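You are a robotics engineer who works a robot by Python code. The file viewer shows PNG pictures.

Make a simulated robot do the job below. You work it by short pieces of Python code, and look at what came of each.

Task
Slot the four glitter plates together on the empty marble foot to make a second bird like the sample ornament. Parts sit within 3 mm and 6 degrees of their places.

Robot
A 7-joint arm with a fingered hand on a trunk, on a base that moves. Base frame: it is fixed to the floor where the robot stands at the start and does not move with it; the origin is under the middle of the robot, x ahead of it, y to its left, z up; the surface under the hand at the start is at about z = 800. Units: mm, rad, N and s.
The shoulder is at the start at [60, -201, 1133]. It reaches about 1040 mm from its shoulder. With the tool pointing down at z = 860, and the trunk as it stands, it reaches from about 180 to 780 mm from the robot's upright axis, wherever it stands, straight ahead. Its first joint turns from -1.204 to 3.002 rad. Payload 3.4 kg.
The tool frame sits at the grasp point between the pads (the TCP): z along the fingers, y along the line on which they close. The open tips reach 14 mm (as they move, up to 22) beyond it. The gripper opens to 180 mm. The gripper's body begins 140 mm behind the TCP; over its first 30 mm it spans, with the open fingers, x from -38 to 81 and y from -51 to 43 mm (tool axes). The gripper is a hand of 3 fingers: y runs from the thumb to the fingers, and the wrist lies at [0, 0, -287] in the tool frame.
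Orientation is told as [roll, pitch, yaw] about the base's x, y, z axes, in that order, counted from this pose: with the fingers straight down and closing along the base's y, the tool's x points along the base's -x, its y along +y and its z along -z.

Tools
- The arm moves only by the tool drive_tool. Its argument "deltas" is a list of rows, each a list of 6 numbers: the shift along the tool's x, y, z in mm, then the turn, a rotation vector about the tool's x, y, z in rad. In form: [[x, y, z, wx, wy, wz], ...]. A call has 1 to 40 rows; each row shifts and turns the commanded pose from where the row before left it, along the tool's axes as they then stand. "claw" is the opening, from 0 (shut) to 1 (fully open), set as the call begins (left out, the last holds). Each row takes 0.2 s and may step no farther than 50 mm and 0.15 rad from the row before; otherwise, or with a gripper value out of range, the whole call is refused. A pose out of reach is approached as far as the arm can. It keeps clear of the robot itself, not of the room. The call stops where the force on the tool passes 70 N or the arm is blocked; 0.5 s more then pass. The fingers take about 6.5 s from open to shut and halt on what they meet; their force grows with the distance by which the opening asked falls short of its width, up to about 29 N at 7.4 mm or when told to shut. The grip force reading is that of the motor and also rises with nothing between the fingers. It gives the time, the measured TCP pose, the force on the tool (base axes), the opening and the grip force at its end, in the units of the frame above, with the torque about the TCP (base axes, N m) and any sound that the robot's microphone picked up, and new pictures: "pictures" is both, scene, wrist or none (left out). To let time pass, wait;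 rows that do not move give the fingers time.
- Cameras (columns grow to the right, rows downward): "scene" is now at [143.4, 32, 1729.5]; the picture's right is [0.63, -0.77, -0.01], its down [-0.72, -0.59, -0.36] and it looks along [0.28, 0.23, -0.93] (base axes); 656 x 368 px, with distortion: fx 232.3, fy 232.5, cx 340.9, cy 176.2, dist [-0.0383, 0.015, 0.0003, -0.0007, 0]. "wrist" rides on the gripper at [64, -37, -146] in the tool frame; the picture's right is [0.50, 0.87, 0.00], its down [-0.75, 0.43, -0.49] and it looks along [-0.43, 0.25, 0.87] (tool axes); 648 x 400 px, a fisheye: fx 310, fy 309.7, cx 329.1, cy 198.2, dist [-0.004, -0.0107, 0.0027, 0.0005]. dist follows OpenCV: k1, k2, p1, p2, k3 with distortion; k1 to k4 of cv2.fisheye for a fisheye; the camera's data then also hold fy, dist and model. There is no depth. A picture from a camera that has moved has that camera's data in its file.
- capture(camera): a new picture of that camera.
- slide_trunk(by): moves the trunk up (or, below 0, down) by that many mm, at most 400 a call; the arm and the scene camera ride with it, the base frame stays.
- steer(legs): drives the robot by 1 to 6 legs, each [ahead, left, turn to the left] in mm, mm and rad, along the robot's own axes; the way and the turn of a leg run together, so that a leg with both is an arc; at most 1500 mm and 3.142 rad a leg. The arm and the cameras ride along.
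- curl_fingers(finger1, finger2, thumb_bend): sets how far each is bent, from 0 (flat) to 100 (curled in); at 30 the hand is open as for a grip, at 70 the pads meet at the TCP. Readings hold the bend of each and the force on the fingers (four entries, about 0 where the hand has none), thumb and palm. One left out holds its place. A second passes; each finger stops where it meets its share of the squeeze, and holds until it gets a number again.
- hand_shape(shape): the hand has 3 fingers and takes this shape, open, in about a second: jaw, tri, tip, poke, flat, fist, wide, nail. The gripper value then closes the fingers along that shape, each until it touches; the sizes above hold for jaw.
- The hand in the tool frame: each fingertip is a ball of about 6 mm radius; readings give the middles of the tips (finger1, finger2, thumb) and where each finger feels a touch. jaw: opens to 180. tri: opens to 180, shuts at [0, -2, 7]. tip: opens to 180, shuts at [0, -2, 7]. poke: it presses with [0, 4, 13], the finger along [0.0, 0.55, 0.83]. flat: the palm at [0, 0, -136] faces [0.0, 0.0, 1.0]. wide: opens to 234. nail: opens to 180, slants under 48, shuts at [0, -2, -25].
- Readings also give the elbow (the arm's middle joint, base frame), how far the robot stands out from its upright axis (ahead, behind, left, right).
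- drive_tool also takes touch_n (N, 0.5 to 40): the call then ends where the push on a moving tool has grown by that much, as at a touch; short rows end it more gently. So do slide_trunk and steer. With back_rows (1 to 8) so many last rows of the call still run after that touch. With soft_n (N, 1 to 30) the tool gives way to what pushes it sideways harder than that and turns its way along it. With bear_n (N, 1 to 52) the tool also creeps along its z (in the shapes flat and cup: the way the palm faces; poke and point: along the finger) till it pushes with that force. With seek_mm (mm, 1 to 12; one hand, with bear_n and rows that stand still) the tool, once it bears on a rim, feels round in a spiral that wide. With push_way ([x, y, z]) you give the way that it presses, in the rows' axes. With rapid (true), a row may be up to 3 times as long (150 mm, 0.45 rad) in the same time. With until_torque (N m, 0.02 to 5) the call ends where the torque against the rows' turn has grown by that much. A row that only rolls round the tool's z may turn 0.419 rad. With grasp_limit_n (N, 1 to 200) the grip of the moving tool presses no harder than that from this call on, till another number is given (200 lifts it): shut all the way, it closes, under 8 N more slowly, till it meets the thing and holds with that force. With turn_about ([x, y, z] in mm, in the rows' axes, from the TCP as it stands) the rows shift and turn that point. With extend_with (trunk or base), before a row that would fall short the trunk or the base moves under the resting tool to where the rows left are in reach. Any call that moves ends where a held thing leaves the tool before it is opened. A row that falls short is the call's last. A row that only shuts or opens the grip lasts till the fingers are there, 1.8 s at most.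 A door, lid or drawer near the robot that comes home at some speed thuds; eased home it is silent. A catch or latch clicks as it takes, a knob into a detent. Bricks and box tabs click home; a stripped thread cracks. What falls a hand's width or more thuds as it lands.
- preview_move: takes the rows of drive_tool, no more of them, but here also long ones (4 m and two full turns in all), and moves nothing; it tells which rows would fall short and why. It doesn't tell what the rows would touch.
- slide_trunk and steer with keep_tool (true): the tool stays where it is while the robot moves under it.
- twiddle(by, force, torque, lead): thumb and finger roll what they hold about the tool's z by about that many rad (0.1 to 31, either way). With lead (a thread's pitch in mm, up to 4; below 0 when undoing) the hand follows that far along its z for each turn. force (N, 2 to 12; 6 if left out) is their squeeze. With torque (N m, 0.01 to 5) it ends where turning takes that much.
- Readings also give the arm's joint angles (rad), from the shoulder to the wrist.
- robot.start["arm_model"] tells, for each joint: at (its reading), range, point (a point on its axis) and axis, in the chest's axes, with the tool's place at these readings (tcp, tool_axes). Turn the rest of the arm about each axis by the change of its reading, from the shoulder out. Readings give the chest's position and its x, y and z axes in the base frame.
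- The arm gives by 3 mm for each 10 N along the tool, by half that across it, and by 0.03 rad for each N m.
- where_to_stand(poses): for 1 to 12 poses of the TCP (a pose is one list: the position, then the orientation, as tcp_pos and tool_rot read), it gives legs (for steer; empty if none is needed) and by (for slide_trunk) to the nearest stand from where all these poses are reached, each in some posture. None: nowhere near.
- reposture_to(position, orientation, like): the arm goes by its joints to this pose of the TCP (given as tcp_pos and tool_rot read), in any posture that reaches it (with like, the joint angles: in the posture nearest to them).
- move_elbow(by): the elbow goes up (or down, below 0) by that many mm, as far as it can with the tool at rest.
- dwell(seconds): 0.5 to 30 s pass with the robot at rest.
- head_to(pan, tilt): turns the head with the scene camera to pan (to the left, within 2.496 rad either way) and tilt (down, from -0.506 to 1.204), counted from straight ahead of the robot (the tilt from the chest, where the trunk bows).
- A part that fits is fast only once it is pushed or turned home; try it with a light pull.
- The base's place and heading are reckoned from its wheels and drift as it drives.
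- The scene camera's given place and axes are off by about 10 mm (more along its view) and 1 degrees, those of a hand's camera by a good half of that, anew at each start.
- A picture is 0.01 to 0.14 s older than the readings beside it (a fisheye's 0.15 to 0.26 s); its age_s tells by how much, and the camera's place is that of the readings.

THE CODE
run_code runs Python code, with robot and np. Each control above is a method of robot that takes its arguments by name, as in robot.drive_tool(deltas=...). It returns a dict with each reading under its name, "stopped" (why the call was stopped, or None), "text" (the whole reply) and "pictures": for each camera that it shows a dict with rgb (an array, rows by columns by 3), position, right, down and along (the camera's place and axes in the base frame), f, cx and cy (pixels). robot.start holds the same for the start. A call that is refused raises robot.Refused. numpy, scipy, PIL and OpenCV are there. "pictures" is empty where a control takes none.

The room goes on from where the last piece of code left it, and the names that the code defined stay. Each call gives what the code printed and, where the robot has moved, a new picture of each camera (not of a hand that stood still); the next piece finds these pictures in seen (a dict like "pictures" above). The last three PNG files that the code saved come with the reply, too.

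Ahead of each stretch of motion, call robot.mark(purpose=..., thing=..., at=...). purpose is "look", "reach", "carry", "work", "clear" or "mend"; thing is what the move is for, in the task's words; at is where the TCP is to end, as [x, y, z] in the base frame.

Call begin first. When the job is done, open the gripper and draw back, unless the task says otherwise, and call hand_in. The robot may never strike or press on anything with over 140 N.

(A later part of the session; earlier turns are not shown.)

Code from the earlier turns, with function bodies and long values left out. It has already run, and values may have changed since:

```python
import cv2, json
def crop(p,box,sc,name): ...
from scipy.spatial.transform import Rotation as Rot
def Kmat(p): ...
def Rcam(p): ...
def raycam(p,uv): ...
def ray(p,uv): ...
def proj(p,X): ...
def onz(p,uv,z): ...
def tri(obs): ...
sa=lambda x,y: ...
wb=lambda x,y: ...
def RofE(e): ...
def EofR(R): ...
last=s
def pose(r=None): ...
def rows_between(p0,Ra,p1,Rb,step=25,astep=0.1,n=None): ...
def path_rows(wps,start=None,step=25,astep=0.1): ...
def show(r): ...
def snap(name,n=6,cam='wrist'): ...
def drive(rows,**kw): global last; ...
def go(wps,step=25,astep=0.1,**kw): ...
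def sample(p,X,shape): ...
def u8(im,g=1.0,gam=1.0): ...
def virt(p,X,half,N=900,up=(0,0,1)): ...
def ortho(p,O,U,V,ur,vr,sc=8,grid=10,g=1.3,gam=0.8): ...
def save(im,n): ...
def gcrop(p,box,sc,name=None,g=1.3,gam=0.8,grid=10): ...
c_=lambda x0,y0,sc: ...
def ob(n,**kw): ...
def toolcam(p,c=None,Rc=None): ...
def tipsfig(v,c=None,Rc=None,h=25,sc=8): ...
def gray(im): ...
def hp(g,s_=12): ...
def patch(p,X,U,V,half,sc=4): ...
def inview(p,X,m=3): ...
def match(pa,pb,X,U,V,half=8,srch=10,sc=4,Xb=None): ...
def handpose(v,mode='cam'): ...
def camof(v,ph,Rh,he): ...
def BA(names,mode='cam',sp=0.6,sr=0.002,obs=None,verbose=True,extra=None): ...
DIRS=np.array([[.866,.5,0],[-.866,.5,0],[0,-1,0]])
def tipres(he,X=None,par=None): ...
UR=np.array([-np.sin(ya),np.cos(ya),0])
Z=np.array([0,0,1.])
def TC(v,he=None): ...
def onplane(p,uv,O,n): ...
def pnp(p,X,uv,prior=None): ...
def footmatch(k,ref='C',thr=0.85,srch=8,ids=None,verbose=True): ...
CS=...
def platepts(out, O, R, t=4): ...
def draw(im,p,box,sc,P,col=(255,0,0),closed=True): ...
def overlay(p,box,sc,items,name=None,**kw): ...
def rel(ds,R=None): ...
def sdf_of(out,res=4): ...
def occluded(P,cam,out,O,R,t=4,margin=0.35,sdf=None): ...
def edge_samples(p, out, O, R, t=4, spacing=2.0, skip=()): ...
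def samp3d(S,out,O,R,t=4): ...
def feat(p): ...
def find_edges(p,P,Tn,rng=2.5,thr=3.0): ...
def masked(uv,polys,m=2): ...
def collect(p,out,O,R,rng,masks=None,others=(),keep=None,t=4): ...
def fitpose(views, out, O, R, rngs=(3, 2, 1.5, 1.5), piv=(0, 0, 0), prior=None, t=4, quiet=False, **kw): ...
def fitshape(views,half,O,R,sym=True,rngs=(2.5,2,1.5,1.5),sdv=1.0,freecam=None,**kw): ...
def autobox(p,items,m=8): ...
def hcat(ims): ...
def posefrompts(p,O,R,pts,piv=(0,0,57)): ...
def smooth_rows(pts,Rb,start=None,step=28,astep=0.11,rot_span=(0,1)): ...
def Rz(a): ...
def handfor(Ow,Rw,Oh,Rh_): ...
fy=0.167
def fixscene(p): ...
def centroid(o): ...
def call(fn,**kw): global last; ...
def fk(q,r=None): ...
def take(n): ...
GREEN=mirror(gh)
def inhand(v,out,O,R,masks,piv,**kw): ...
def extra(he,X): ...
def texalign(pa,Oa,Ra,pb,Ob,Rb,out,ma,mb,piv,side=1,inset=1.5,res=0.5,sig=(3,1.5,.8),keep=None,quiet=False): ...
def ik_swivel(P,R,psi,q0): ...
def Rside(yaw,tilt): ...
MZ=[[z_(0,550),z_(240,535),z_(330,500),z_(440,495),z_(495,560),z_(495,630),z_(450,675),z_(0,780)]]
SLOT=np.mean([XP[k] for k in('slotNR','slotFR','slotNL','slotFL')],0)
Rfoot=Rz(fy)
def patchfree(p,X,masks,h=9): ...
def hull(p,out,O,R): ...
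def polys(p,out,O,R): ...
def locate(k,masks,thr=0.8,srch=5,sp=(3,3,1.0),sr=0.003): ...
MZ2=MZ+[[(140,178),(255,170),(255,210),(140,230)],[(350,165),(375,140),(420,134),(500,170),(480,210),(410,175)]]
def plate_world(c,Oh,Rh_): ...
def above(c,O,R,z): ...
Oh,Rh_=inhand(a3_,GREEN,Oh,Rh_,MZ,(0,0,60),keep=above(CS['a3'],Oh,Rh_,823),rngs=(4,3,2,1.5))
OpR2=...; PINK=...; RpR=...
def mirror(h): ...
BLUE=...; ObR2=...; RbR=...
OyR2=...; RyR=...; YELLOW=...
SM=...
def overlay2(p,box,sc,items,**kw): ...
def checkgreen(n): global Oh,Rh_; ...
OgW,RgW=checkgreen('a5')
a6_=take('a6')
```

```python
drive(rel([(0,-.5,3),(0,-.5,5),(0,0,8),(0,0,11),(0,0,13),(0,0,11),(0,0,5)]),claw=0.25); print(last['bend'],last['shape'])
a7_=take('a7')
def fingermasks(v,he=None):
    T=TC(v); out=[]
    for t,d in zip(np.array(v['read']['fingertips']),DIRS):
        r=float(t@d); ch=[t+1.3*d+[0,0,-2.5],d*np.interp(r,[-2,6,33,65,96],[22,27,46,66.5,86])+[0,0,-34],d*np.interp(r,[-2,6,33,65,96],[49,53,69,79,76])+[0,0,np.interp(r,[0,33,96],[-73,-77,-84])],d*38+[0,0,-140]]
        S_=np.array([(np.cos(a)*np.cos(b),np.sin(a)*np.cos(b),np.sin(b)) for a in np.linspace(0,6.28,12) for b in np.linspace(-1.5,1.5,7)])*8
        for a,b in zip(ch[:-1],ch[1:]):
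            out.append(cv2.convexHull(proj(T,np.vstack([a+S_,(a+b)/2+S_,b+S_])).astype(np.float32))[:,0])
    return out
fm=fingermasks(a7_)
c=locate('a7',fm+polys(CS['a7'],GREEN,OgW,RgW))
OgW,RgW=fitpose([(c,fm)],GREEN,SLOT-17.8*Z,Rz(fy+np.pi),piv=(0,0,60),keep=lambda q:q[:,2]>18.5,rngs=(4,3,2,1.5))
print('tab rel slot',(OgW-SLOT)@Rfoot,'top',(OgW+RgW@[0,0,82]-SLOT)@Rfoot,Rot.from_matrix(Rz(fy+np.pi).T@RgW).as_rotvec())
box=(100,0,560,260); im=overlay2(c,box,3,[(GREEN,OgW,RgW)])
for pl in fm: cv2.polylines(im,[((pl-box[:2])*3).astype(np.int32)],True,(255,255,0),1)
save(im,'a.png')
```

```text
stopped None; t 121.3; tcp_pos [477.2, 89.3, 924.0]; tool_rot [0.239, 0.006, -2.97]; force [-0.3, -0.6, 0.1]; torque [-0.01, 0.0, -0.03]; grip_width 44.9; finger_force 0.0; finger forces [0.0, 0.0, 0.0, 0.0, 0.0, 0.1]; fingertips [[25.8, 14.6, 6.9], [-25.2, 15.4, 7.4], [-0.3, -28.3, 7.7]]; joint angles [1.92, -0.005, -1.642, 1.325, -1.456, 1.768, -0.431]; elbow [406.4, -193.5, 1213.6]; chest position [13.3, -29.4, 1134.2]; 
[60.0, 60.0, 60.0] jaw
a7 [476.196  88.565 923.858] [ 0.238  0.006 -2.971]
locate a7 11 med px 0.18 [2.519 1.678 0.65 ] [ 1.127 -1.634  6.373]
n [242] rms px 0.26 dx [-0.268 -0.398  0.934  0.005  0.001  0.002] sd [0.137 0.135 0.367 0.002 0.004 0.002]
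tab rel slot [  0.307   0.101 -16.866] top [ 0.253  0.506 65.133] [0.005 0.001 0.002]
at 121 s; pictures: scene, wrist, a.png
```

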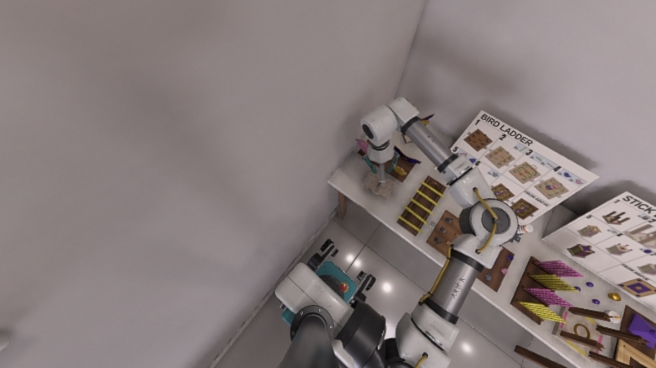

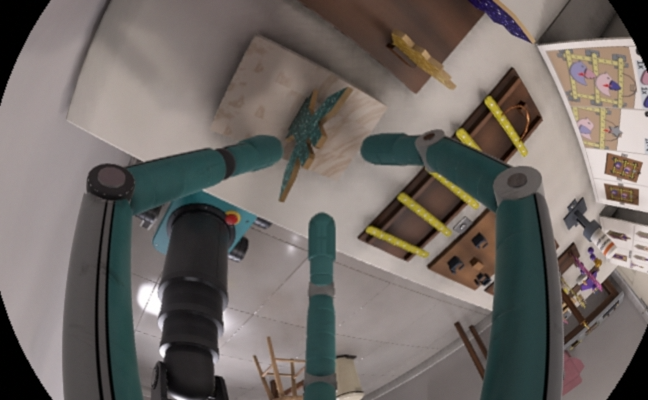

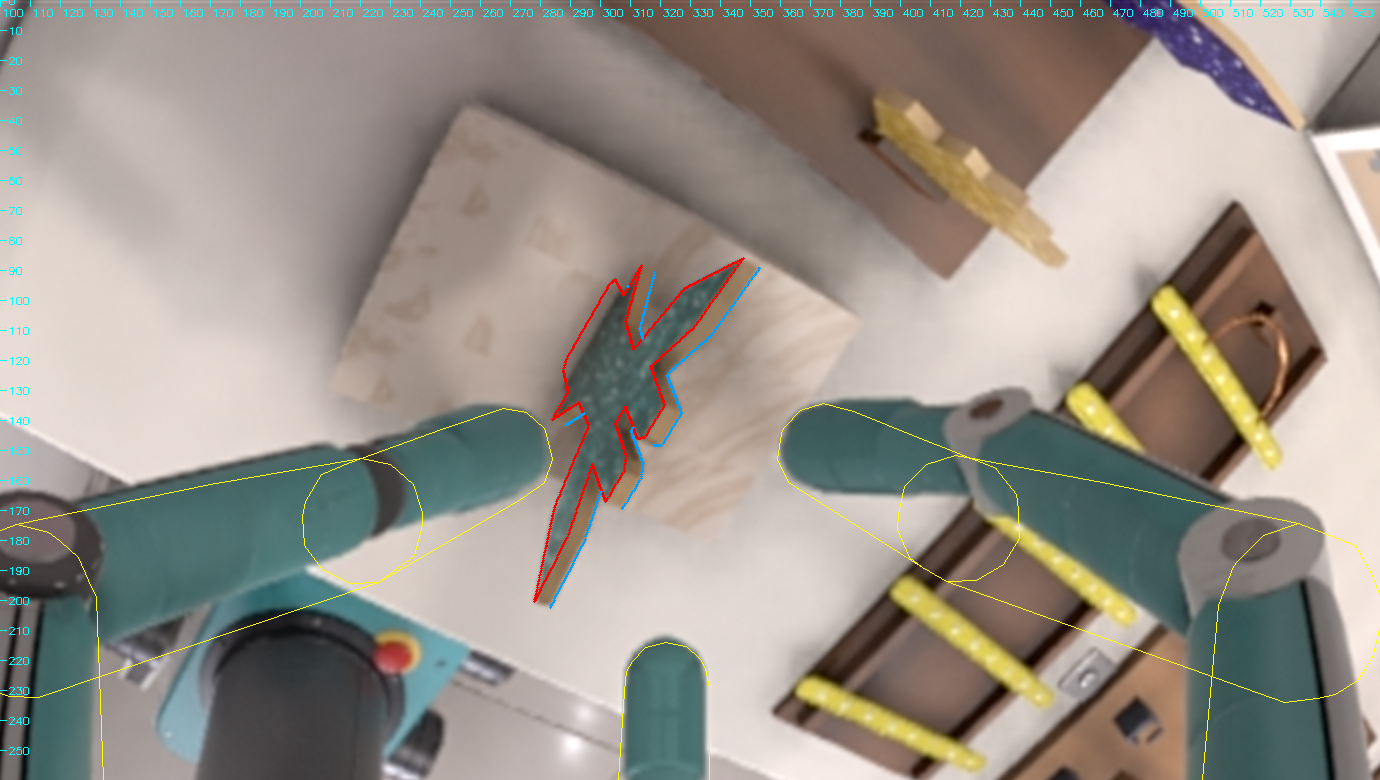

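```python
def fingermasks(v,which=(0,1,2)):
    T=TC(v); out=[]
    S_=np.array([(np.cos(a)*np.cos(b),np.sin(a)*np.cos(b),np.sin(b)) for a in np.linspace(0,6.28,12) for b in np.linspace(-1.5,1.5,7)])*8.3
    for i in which:
        t=np.array(v['read']['fingertips'][i]); d=DIRS[i]; r=float(t@d)
        ch=[t+1.3*d+[0,0,-2.],d*np.interp(r,[-2,6,33,65,96],[21,26,45,65,85])+[0,0,-24],d*np.interp(r,[-2,6,33,65,96],[50,54,70,80,77])+[0,0,np.interp(r,[0,33,96],[-64,-69,-76])],d*38+[0,0,-135]]
        for a,b in zip(ch[:-1],ch[1:]):
            out.append(cv2.convexHull(proj(T,np.vstack([a+S_,(a+b)/2+S_,b+S_])).astype(np.float32))[:,0])
    return out
def graspose(O,R,pt,lean,tilt=0.,yoff=4.3,side=1):
    # side=1: tool y along the plate's +n ; lean>0: hand leans to the camera's side ; tilt>0: hand leans to the thumb
    Rt=np.array([-side*R[:,0],side*R[:,1],-R[:,2]]).T
    Rt=Rt@Rot.from_rotvec([0,-lean,0]).as_matrix()@Rot.from_rotvec([-tilt,0,0]).as_matrix()
    return O+R@np.array(pt,float)-Rt@[0,yoff,6.5],Rt
Pp,Rp=graspose(OpR2,RpR,(10,0,61),0.26,0.04); print(Pp,EofR(Rp))
pre=Pp-48*Rp[:,2]+3*Rp[:,1]
rows=smooth_rows([(500,120,945),pre-30*Rp[:,2],pre],Rp,start=(c['ph'],c['Rh']),step=25,astep=.12,rot_span=(0,.9))
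pv=robot.preview_move(deltas=rows+[[0,0,48,0,0,0]])['text']; print(len(rows),pv)
if pv.startswith('every row'):
    robot.mark(purpose='reach',thing='pink glitter plate (body)',at=[float(v) for v in Pp.round()])
    drive(rows); b1_=take('b1'); gcrop(b1_,(0,0,648,400),2,'a.png',grid=50)
    save(overlay2(CS['b1'],(220,0,560,280),4,[(PINK,OpR2,RpR),(GREEN,OgW,RgW)]),'b.png')
```

```text
[569.194 209.552 872.86 ] [ 0.044 -0.26   1.619]
25 every row is in reach
fingertips at the last pose, as now bent (base frame): [[551.0, 185.0, 860.0], [549.0, 234.0, 873.0], [594.0, 212.0, 865.0]]
stopped None; t 126.7; tcp_pos [570.1, 196.7, 918.7]; tool_rot [0.05, -0.258, 1.611]; force [0.4, 0.2, 0.6]; torque [0.0, 0.02, -0.02]; grip_width 44.9; finger_force 0.0; finger forces [0.0, 0.1, 0.0, 0.1, 0.0, 0.0]; fingertips [[25.8, 14.6, 6.9], [-25.2, 15.4, 7.4], [-0.3, -28.3, 7.7]]; joint angles [1.792, -0.026, -1.559, 0.951, -1.319, 1.449, 0.927]; elbow [410.7, -190.8, 1163.1]; chest position [14.2, -29.9, 1134.2]; 
b1 [568.986 196.253 919.294] [ 0.049 -0.258  1.611]
at 127 s; pictures: scene, wrist, a.png, b.png
```

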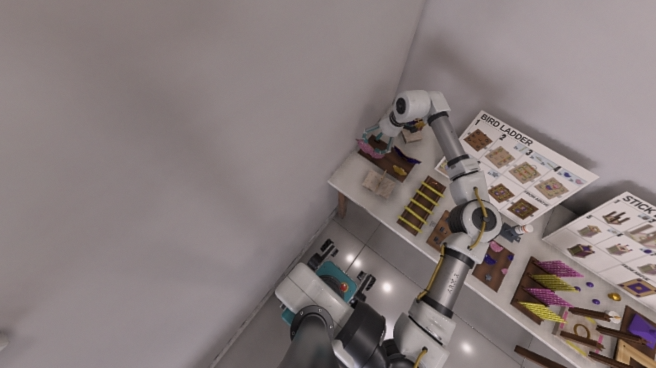

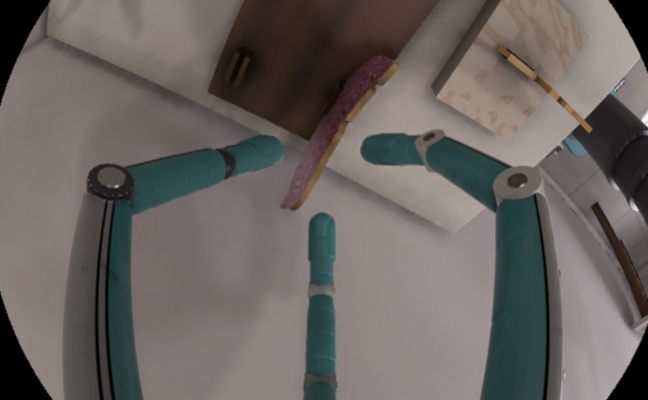

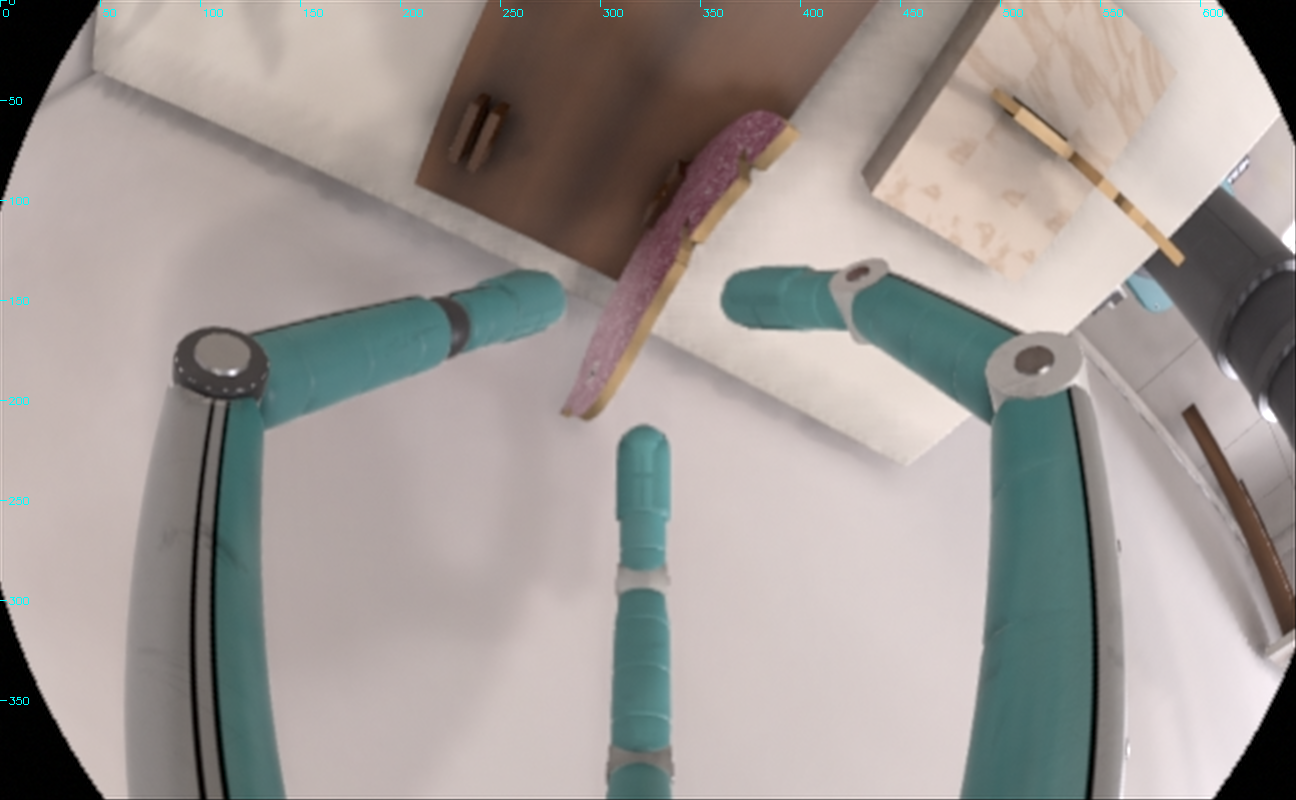

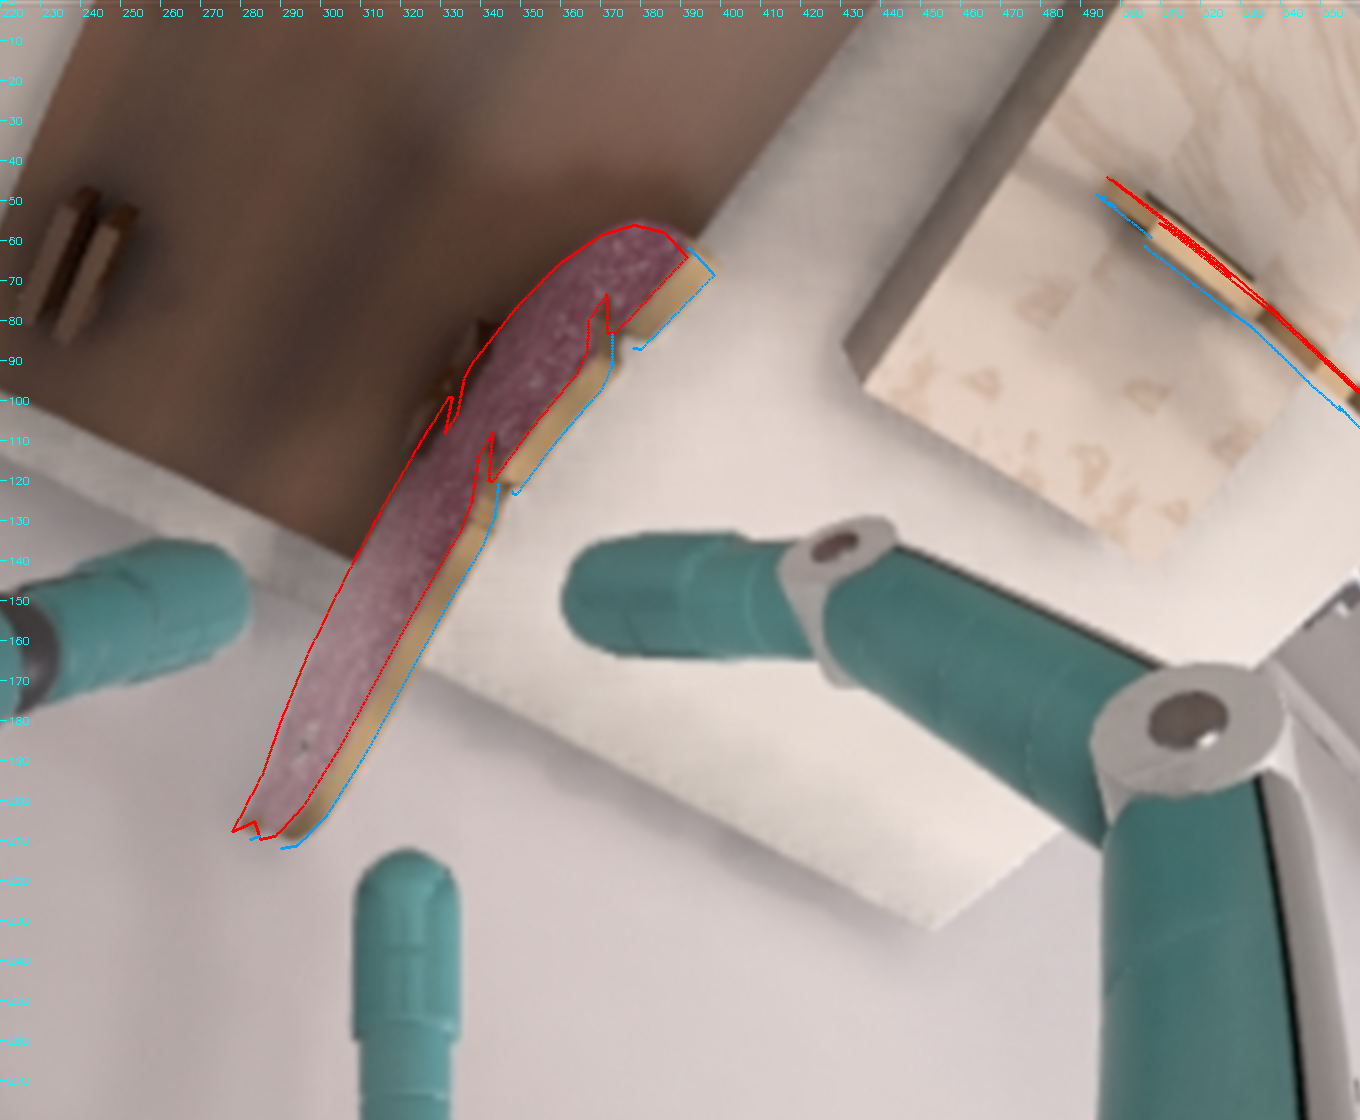

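```python
fm=fingermasks(b1_)
c=locate('b1',fm+[hull(CS['b1'],GREEN,OgW,RgW)])
OgW,RgW=fitpose([(c,fm),(CS['a7'],fingermasks(a7_))],GREEN,OgW,RgW,piv=(0,0,60),keep=lambda q:q[:,2]>18.5)
print('tab rel slot',(OgW-SLOT)@Rfoot,'top',(OgW+RgW@[0,0,82]-SLOT)@Rfoot,Rot.from_matrix(Rz(fy+np.pi).T@RgW).as_rotvec())
kp=lambda q:(q[:,2]>19)|(np.abs(q[:,0])>22)
Op_,Rp_=fitpose([(c,fm)],PINK,OpR2,RpR,piv=(10,0,61),keep=kp,prior=[2,2,.7,.005,.005,.005])
Pp,Rp=graspose(Op_,Rp_,(10,0,61),0.26,0.04); print(Pp)
rows=smooth_rows([Pp-30*Rp[:,2]+3*Rp[:,1],Pp-8*Rp[:,2]+2*Rp[:,1],Pp],Rp,start=(c['ph'],c['Rh']),step=7)
drive(rows,touch_n=3)
b2_=take('b2'); fm=fingermasks(b2_,(2,))
Oh,Rh_=(Op_-CS['b2']['ph'])@CS['b2']['Rh'],CS['b2']['Rh'].T@Rp_
Oh,Rh_=inhand(b2_,PINK,Oh,Rh_,fm,(10,0,61),keep=kp,prior=[2,2,1,.005,.005,.005],rngs=(4,3,2,1.5)); print(Rh_)
save(overlay2(TC(b2_),(240,40,440,280),4,[(PINK,Oh,Rh_)]),'a.png')
```

```text
locate b1 18 med px 0.16 [0.615 0.826 0.942] [0.628 1.157 1.307]
n [208, 239] rms px 0.24 dx [ 0.549  0.507 -1.367 -0.004 -0.008 -0.003] sd [0.064 0.022 0.087 0.001 0.002 0.001]
tab rel slot [ -0.729  -0.164 -18.23 ] top [-0.115 -0.101 63.768] [ 0.001 -0.007 -0.001]
n [250] rms px 0.32 dx [-0.111  0.086 -0.216 -0.001 -0.001  0.003] sd [0.156 0.079 0.317 0.001 0.003 0.001]
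[569.109 209.445 872.65 ]
stopped None; t 129.7; tcp_pos [568.4, 210.2, 872.4]; tool_rot [0.038, -0.256, 1.623]; force [-0.9, 0.4, 0.4]; torque [-0.02, 0.0, 0.04]; grip_width 44.9; finger_force 0.0; finger forces [0.0, 0.0, 0.0, 0.0, 0.1, 0.1]; fingertips [[25.8, 14.6, 6.9], [-25.2, 15.4, 7.4], [-0.3, -28.3, 7.7]]; joint angles [1.73, -0.052, -1.592, 0.939, -1.358, 1.382, 0.916]; elbow [411.1, -177.6, 1143.2]; chest position [14.2, -29.8, 1134.2]; 
b2 [567.421 209.432 872.268] [ 0.038 -0.257  1.624]
n [335] rms px 0.29 dx [-0.849  1.53   0.766 -0.002  0.002 -0.001] sd [0.089 0.05  0.145 0.001 0.002 0.001]
piv [0.569 4.225 5.126] origin [25.802  2.157 61.518] drot [-0.002  0.002 -0.001]
[[-0.967 -0.002 -0.255]
 [-0.011  0.999  0.036]
 [ 0.255  0.037 -0.966]]
at 130 s; pictures: scene, wrist, a.png
```

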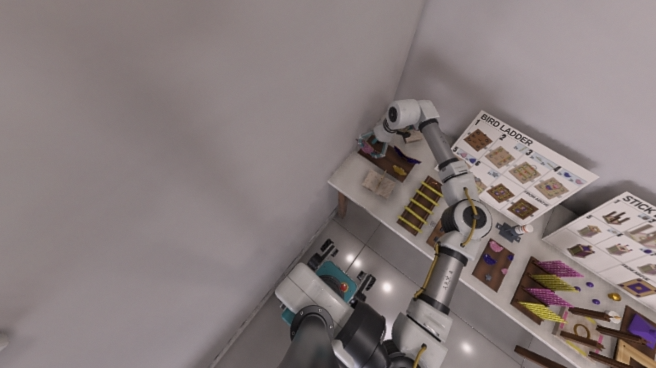

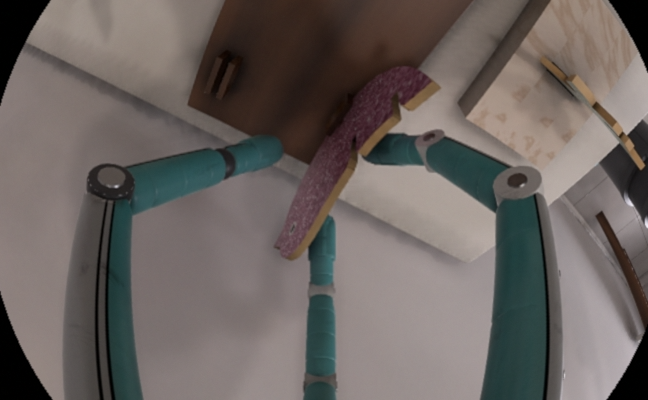

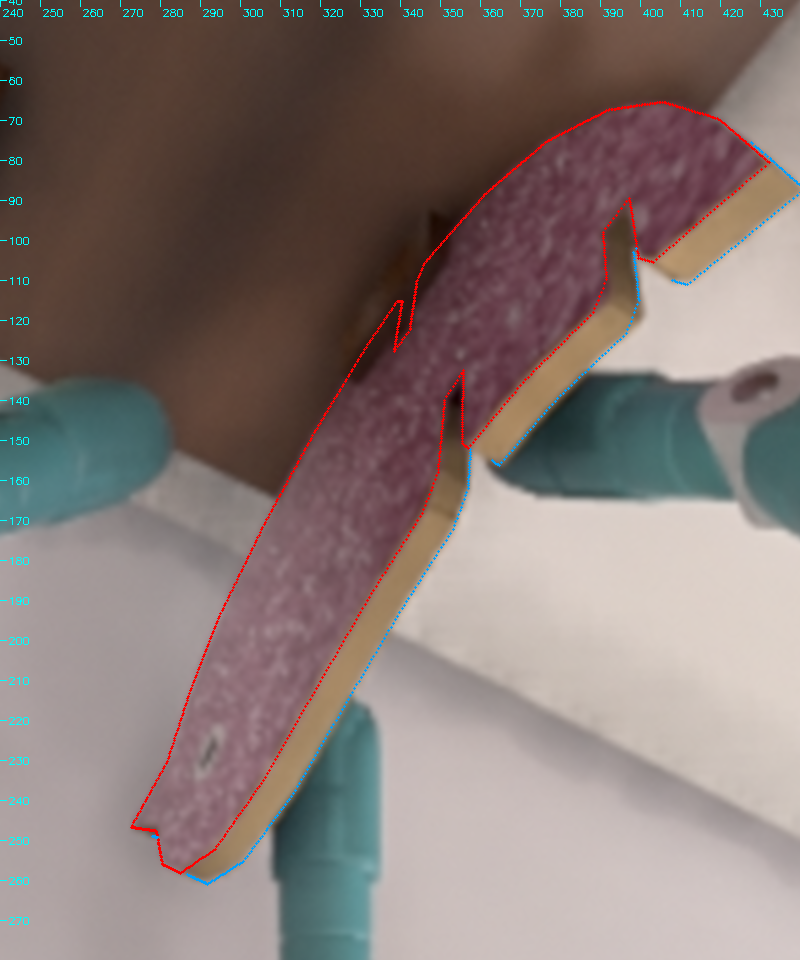

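```python
call('curl_fingers',finger1=63.5,finger2=63.5,thumb_bend=70); print(last['bend'],last.get('touch'))
call('curl_fingers',thumb_bend=76); print(last['bend'],last.get('touch'))
b3_=take('b3'); fm=fingermasks(b3_,(2,))
Oh,Rh_=inhand(b3_,PINK,Oh,Rh_,fm,(10,0,61),keep=kp,rngs=(5,4,3,2,1.5)); print(Rh_)
save(overlay2(TC(b3_),(240,40,460,280),4,[(PINK,Oh,Rh_)]),'a.png')
```

```text
stopped None; t 131.0; tcp_pos [568.9, 210.3, 872.4]; tool_rot [0.039, -0.258, 1.622]; force [0.2, -0.1, -0.5]; torque [0.01, 0.01, 0.02]; grip_width 15.6; finger_force 0.0; finger forces [0.1, 0.0, 0.1, 0.0, 0.0, 0.1]; fingertips [[20.4, 10.8, 7.3], [-18.7, 10.2, 6.9], [0.4, -11.6, 7.7]]; joint angles [1.73, -0.054, -1.592, 0.935, -1.358, 1.382, 0.915]; elbow [412.6, -175.7, 1139.2]; chest position [14.2, -29.7, 1134.2]; 
[63.0, 63.0, 68.0] None
stopped None; t 132.2; tcp_pos [568.8, 210.3, 872.3]; tool_rot [0.039, -0.258, 1.622]; force [-0.8, 1.0, -0.1]; torque [-0.01, 0.04, -0.03]; grip_width 8.0; finger_force 7.2; finger forces [3.8, 3.3, 0.0, 0.0, 6.9, 0.0]; fingertips [[19.1, 12.3, 6.7], [-18.3, 11.7, 8.1], [0.1, -0.2, 3.5]]; joint angles [1.73, -0.054, -1.592, 0.935, -1.358, 1.382, 0.915]; elbow [409.2, -175.8, 1140.5]; chest position [14.2, -29.7, 1134.2]; 
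[63.0, 63.0, 74.0] [[18.9, 7.6, 7.0], [-19.4, 8.9, 7.2], [0.0, 3.4, 4.1]]
b3 [567.78  209.537 872.188] [ 0.038 -0.258  1.623]
n [235] rms px 0.62 dx [ 1.456 -0.462 -0.652  0.021 -0.017 -0.011] sd [0.147 0.078 0.223 0.002 0.004 0.002]
piv [-0.672  3.724  6.11 ] origin [23.593  3.023 62.958] drot [ 0.021 -0.017 -0.011]
[[-0.971 -0.018 -0.239]
 [-0.022  1.     0.015]
 [ 0.238  0.02  -0.971]]
at 132 s; pictures: scene, wrist, a.png
```

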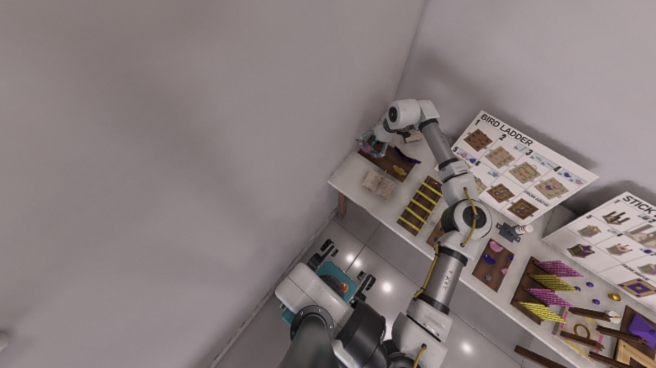

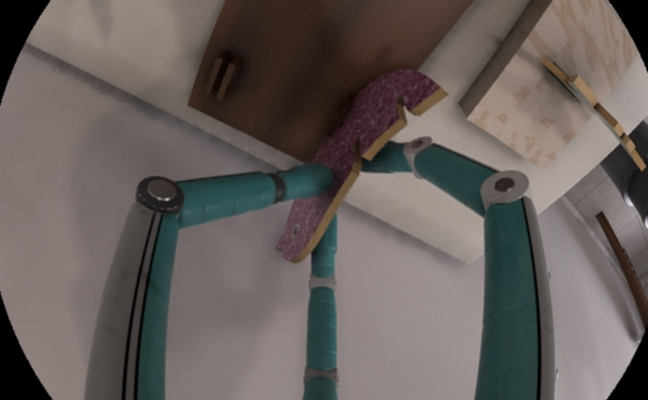

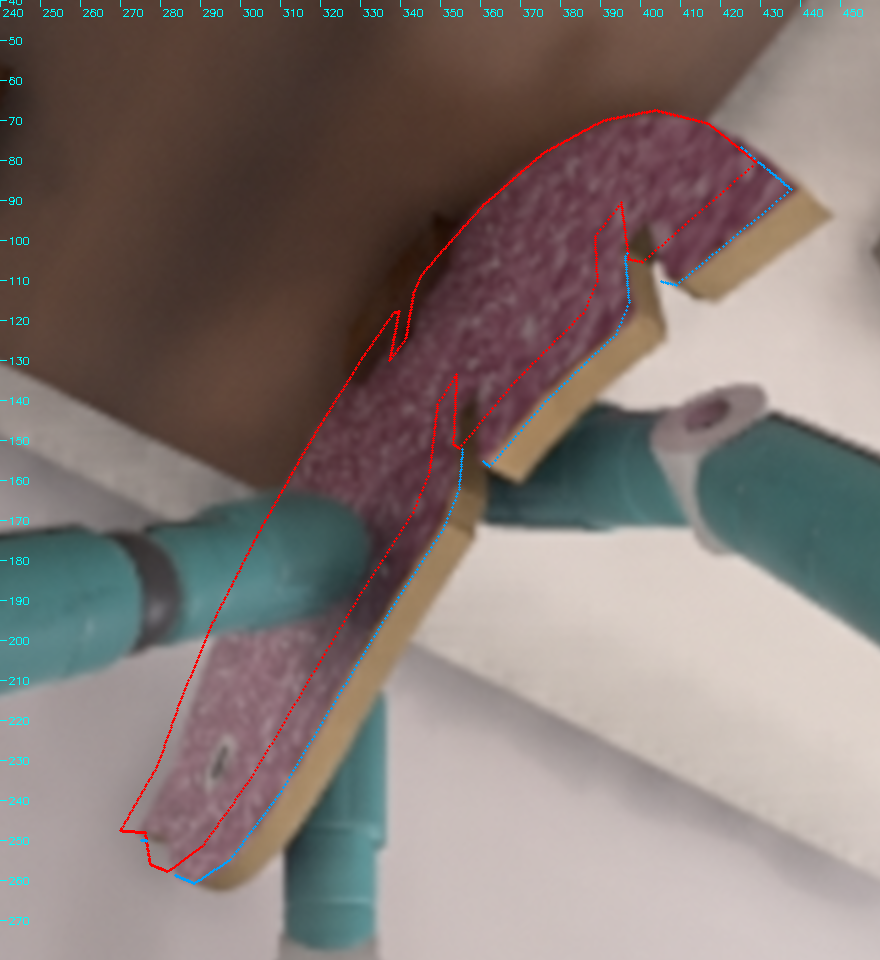

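```python
robot.mark(purpose='carry',thing='pink glitter plate (body)',at=[481,94,914])
drive(rel([-UR*a+Z*b for a,b in[(0.5,2),(1,4),(1,5),(1,6),(1,7),(1.5,7),(1,4)]])); print(last.get('touch'))
b4_=take('b4')
def score(p,masks,out,O,R,**kw):
    S,e,nv,w=collect(p,out,O,R,1.5,masks,**kw); r=np.sum((proj(p,samp3d(S,out,O,R)[0])-e)*nv,1); return float(np.sum(w*np.exp(-.5*(r/.5)**2)))
def inhand_multi(v,out,O,R,masks,piv,tilts=(0,.06,.12,.18,.24),ys=(0,1.5),**kw):
    piv=np.array(piv,float); res=[]
    for tl in tilts:
        for dy in ys:
            R1=R@Rot.from_rotvec([-tl,0,0]).as_matrix(); O1=O+R@piv+[0,dy,0]-R1@piv
            O1,R1=fitpose([(TC(v),masks)],out,O1,R1,piv=piv,rngs=(3,2,1.5),quiet=True,prior=[2,2,2,.1,.03,.05],**kw); res.append((score(TC(v),masks,out,O1,R1,**kw),O1,R1))
    res.sort(key=lambda a:-a[0]); print('scores',[round(a[0]) for a in res])
    return inhand(v,out,res[0][1],res[0][2],masks,piv,rngs=(1.5,1.5),**kw)
Ob2,Rb2=inhand(b2_,PINK,(Op_-CS['b2']['ph'])@CS['b2']['Rh'],CS['b2']['Rh'].T@Rp_,fingermasks(b2_,(2,)),(10,0,61),keep=kp,prior=[2,2,1,.005,.005,.005],rngs=(4,3,2,1.5))
fm=fingermasks(b4_,(2,))
Oh,Rh_=inhand_multi(b4_,PINK,Ob2,Rb2,fm,(10,0,61),keep=kp); print(Rh_)
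save(overlay2(TC(b4_),(250,50,470,280),5,[(PINK,Oh,Rh_)]),'a.png')
save(ortho(TC(b4_),Oh-2*Rh_[:,1],Rh_[:,0],Rh_[:,2],(50,-70),(-10,60),sc=8),'b.png')
```

```text
stopped None; t 134.1; tcp_pos [567.7, 200.2, 907.4]; tool_rot [0.039, -0.26, 1.622]; force [-0.7, -0.1, -1.0]; torque [-0.02, 0.03, 0.03]; grip_width 7.7; finger_force 6.7; finger forces [3.7, 3.4, 0.0, 0.0, 7.1, 0.1]; fingertips [[18.9, 11.6, 8.3], [-18.3, 11.7, 8.1], [0.1, -0.2, 3.5]]; joint angles [1.775, -0.03, -1.566, 0.96, -1.335, 1.426, 0.923]; elbow [409.8, -184.4, 1161.1]; chest position [14.2, -29.8, 1134.2]; 
[[19.4, 6.7, 6.4], [-18.5, 6.4, 6.0], [-0.2, 2.5, 4.7]]
b4 [567.122 199.652 907.302] [ 0.038 -0.26   1.622]
n [335] rms px 0.29 dx [-0.849  1.53   0.766 -0.002  0.002 -0.001] sd [0.089 0.05  0.145 0.001 0.002 0.001]
piv [0.569 4.225 5.126] origin [25.802  2.157 61.518] drot [-0.002  0.002 -0.001]
scores [286, 145, 145, 142, 132, 130, 120, 111, 92, 77]
n [358] rms px 0.35 dx [ 0.017  0.013 -0.021 -0.    -0.    -0.   ] sd [0.056 0.058 0.105 0.001 0.001 0.001]
piv [0.342 5.672 4.638] origin [25.237 -5.955 60.011] drot [-0. -0. -0.]
[[-0.968 -0.    -0.249]
 [-0.051  0.979  0.199]
 [ 0.244  0.206 -0.948]]
at 134 s; pictures: scene, wrist, a.png, b.png
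```

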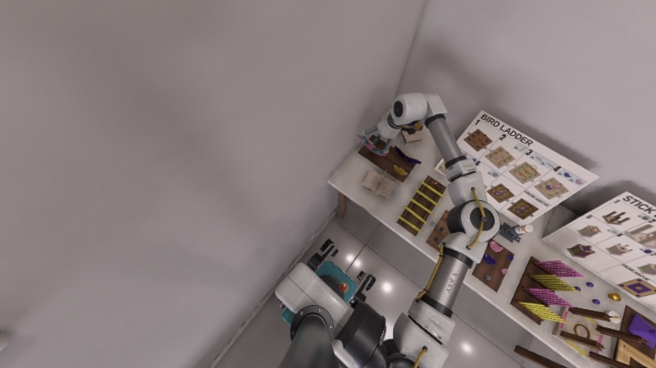

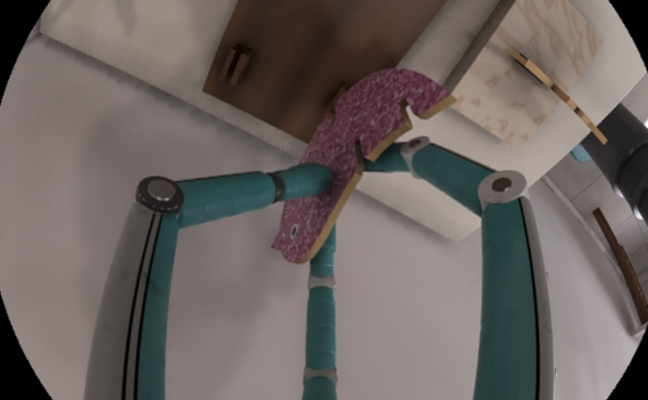

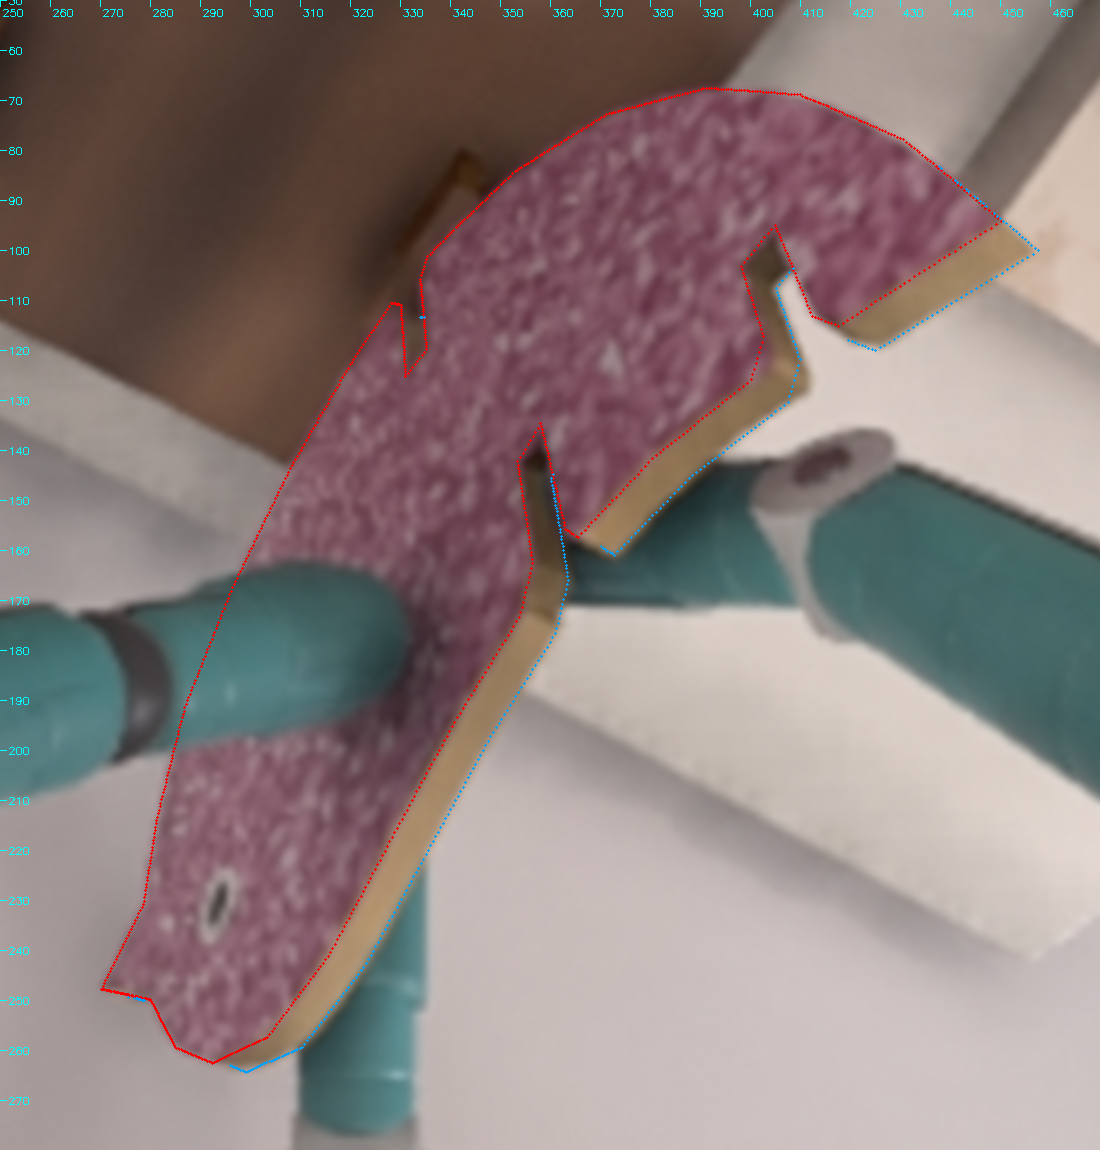

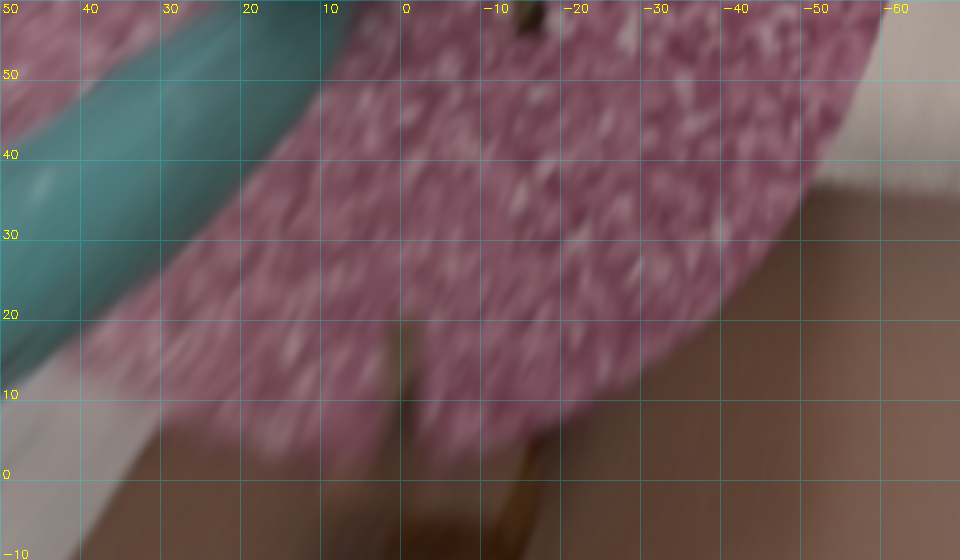

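```python
from scipy.spatial import cKDTree
def cloud(out,O,R,res=3):
    sdf=sdf_of(out); lo,hi=out.min(0),out.max(0); U,Vv=np.meshgrid(np.arange(lo[0],hi[0]+1,res),np.arange(lo[1],hi[1]+1,res)); q=np.c_[U.ravel(),Vv.ravel()]; q=np.vstack([q[sdf(q)>0],out])
    return O+q[:,:1]*R[:,0]+q[:,1:]*R[:,2]
def handcloud(tips):
    P=[]
    for t,d in zip(np.array(tips),DIRS):
        r=float(t@d); ch=[t+1.3*d+[0,0,-2.],d*np.interp(r,[-2,6,33,65,96],[21,26,45,65,85])+[0,0,-24],d*np.interp(r,[-2,6,33,65,96],[50,54,70,80,77])+[0,0,-68],d*38+[0,0,-135]]
        for a,b in zip(ch[:-1],ch[1:]): P.append(np.linspace(a,b,12))
    P.append(np.array([[64+a,-37+b,-140] for a in(-12,12) for b in(-10,10)])); return np.vstack(P)
def clearance(obst,held=None,tips=None):
    tr=cKDTree(np.vstack([cloud(*o) for o in obst])); hc=handcloud(last['fingertips'] if tips is None else tips); out=[]
    pc=cloud(*held) if held else None
    wall=lambda P:(295.5-0.041*(891-P[:,0])-P[:,1]).min()
    print('hand',[int(tr.query(q+hc@R.T)[0].min()-10) for q,R in zip(smooth_rows.Q,smooth_rows.R)],'wall',int(min(wall(q+hc@R.T)-8 for q,R in zip(smooth_rows.Q,smooth_rows.R))))
    m=min(tr.query(q+hc@R.T)[0].min()-10 for q,R in zip(smooth_rows.Q,smooth_rows.R))
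    if held:
        d=[tr.query(q+pc@R.T)[0].min()-2 for q,R in zip(smooth_rows.Q,smooth_rows.R)]
        print('held',[int(x) for x in d],'wall',int(min(wall(q+pc@R.T) for q,R in zip(smooth_rows.Q,smooth_rows.R)))); m=min(m,min(d))
    return m
RpT=Rz(fy+np.pi/2)@Rot.from_rotvec([0,-0.027,0]).as_matrix(); OpT=SLOT+Rfoot@[0,0.3,26.0]
Pt,Rt=handfor(OpT+46*Z,RpT,Oh,Rh_); print(Pt,EofR(Rt))
c=CS['b4']; st=(c['ph']+[1,.8,.5],c['Rh'])
rows=smooth_rows([(560,190,985),Pt+[0,0,35],Pt],Rt,start=st,step=20,rot_span=(.1,.9))
SAMPLE=[tuple(v) for v in SM.values()]
m=clearance([(GREEN,OgW,RgW),(YELLOW,OyR2,RyR),(BLUE,ObR2,RbR)]+SAMPLE,(PINK,Oh,Rh_))
pv=robot.preview_move(deltas=rows+[[0,0,48,0,0,0]])['text']; print(len(rows),pv)
if pv.startswith('every row') and m>6:
    drive(rows); b5_=take('b5'); print(last.get('touch'))
    fm=fingermasks(b5_,(2,)); Oh,Rh_=inhand(b5_,PINK,Oh,Rh_,fm,(10,0,61))
    save(overlay2(CS['b5'],(230,30,470,280),5,[(PINK,*plate_world(CS['b5'],Oh,Rh_)),(GREEN,OgW,RgW)]),'a.png')
```

```text
[483.477  94.053 957.985] [ 0.207 -0.279  1.738]
hand [76, 77, 81, 86, 90, 94, 96, 97, 96, 90, 85, 80, 72, 63, 57, 54] wall 38
held [58, 59, 59, 62, 63, 66, 64, 62, 57, 53, 45, 36, 27, 18, 12, 9] wall 10
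15 every row is in reach
fingertips at the last pose, as now bent (base frame): [[461.0, 88.0, 901.0], [455.0, 124.0, 912.0], [470.0, 108.0, 908.0]]
stopped None; t 137.5; tcp_pos [483.9, 95.6, 956.3]; tool_rot [0.21, -0.28, 1.735]; force [0.9, 0.1, -1.2]; torque [-0.01, 0.01, -0.01]; grip_width 7.7; finger_force 7.1; finger forces [3.7, 3.3, 0.1, 0.0, 7.0, 0.0]; fingertips [[18.9, 11.6, 8.3], [-18.3, 11.7, 8.1], [0.1, -0.2, 3.5]]; joint angles [1.778, 0.241, -1.477, 1.302, -1.201, 1.607, 0.901]; elbow [405.0, -290.3, 1162.8]; chest position [13.3, -30.2, 1134.0]; 
b5 [482.866  95.265 956.17 ] [ 0.208 -0.28   1.737]
[[19.0, 6.9, 6.7], [-19.6, 6.8, 7.2], [0.6, 2.8, 5.2]]
n [396] rms px 0.34 dx [-0.005  0.017  0.048 -0.007 -0.    -0.002] sd [0.05  0.053 0.094 0.001 0.001 0.001]
piv [0.336 5.698 4.595] origin [25.206 -6.333 59.892] drot [-0.007 -0.    -0.002]
at 137 s; pictures: scene, wrist, a.png
```

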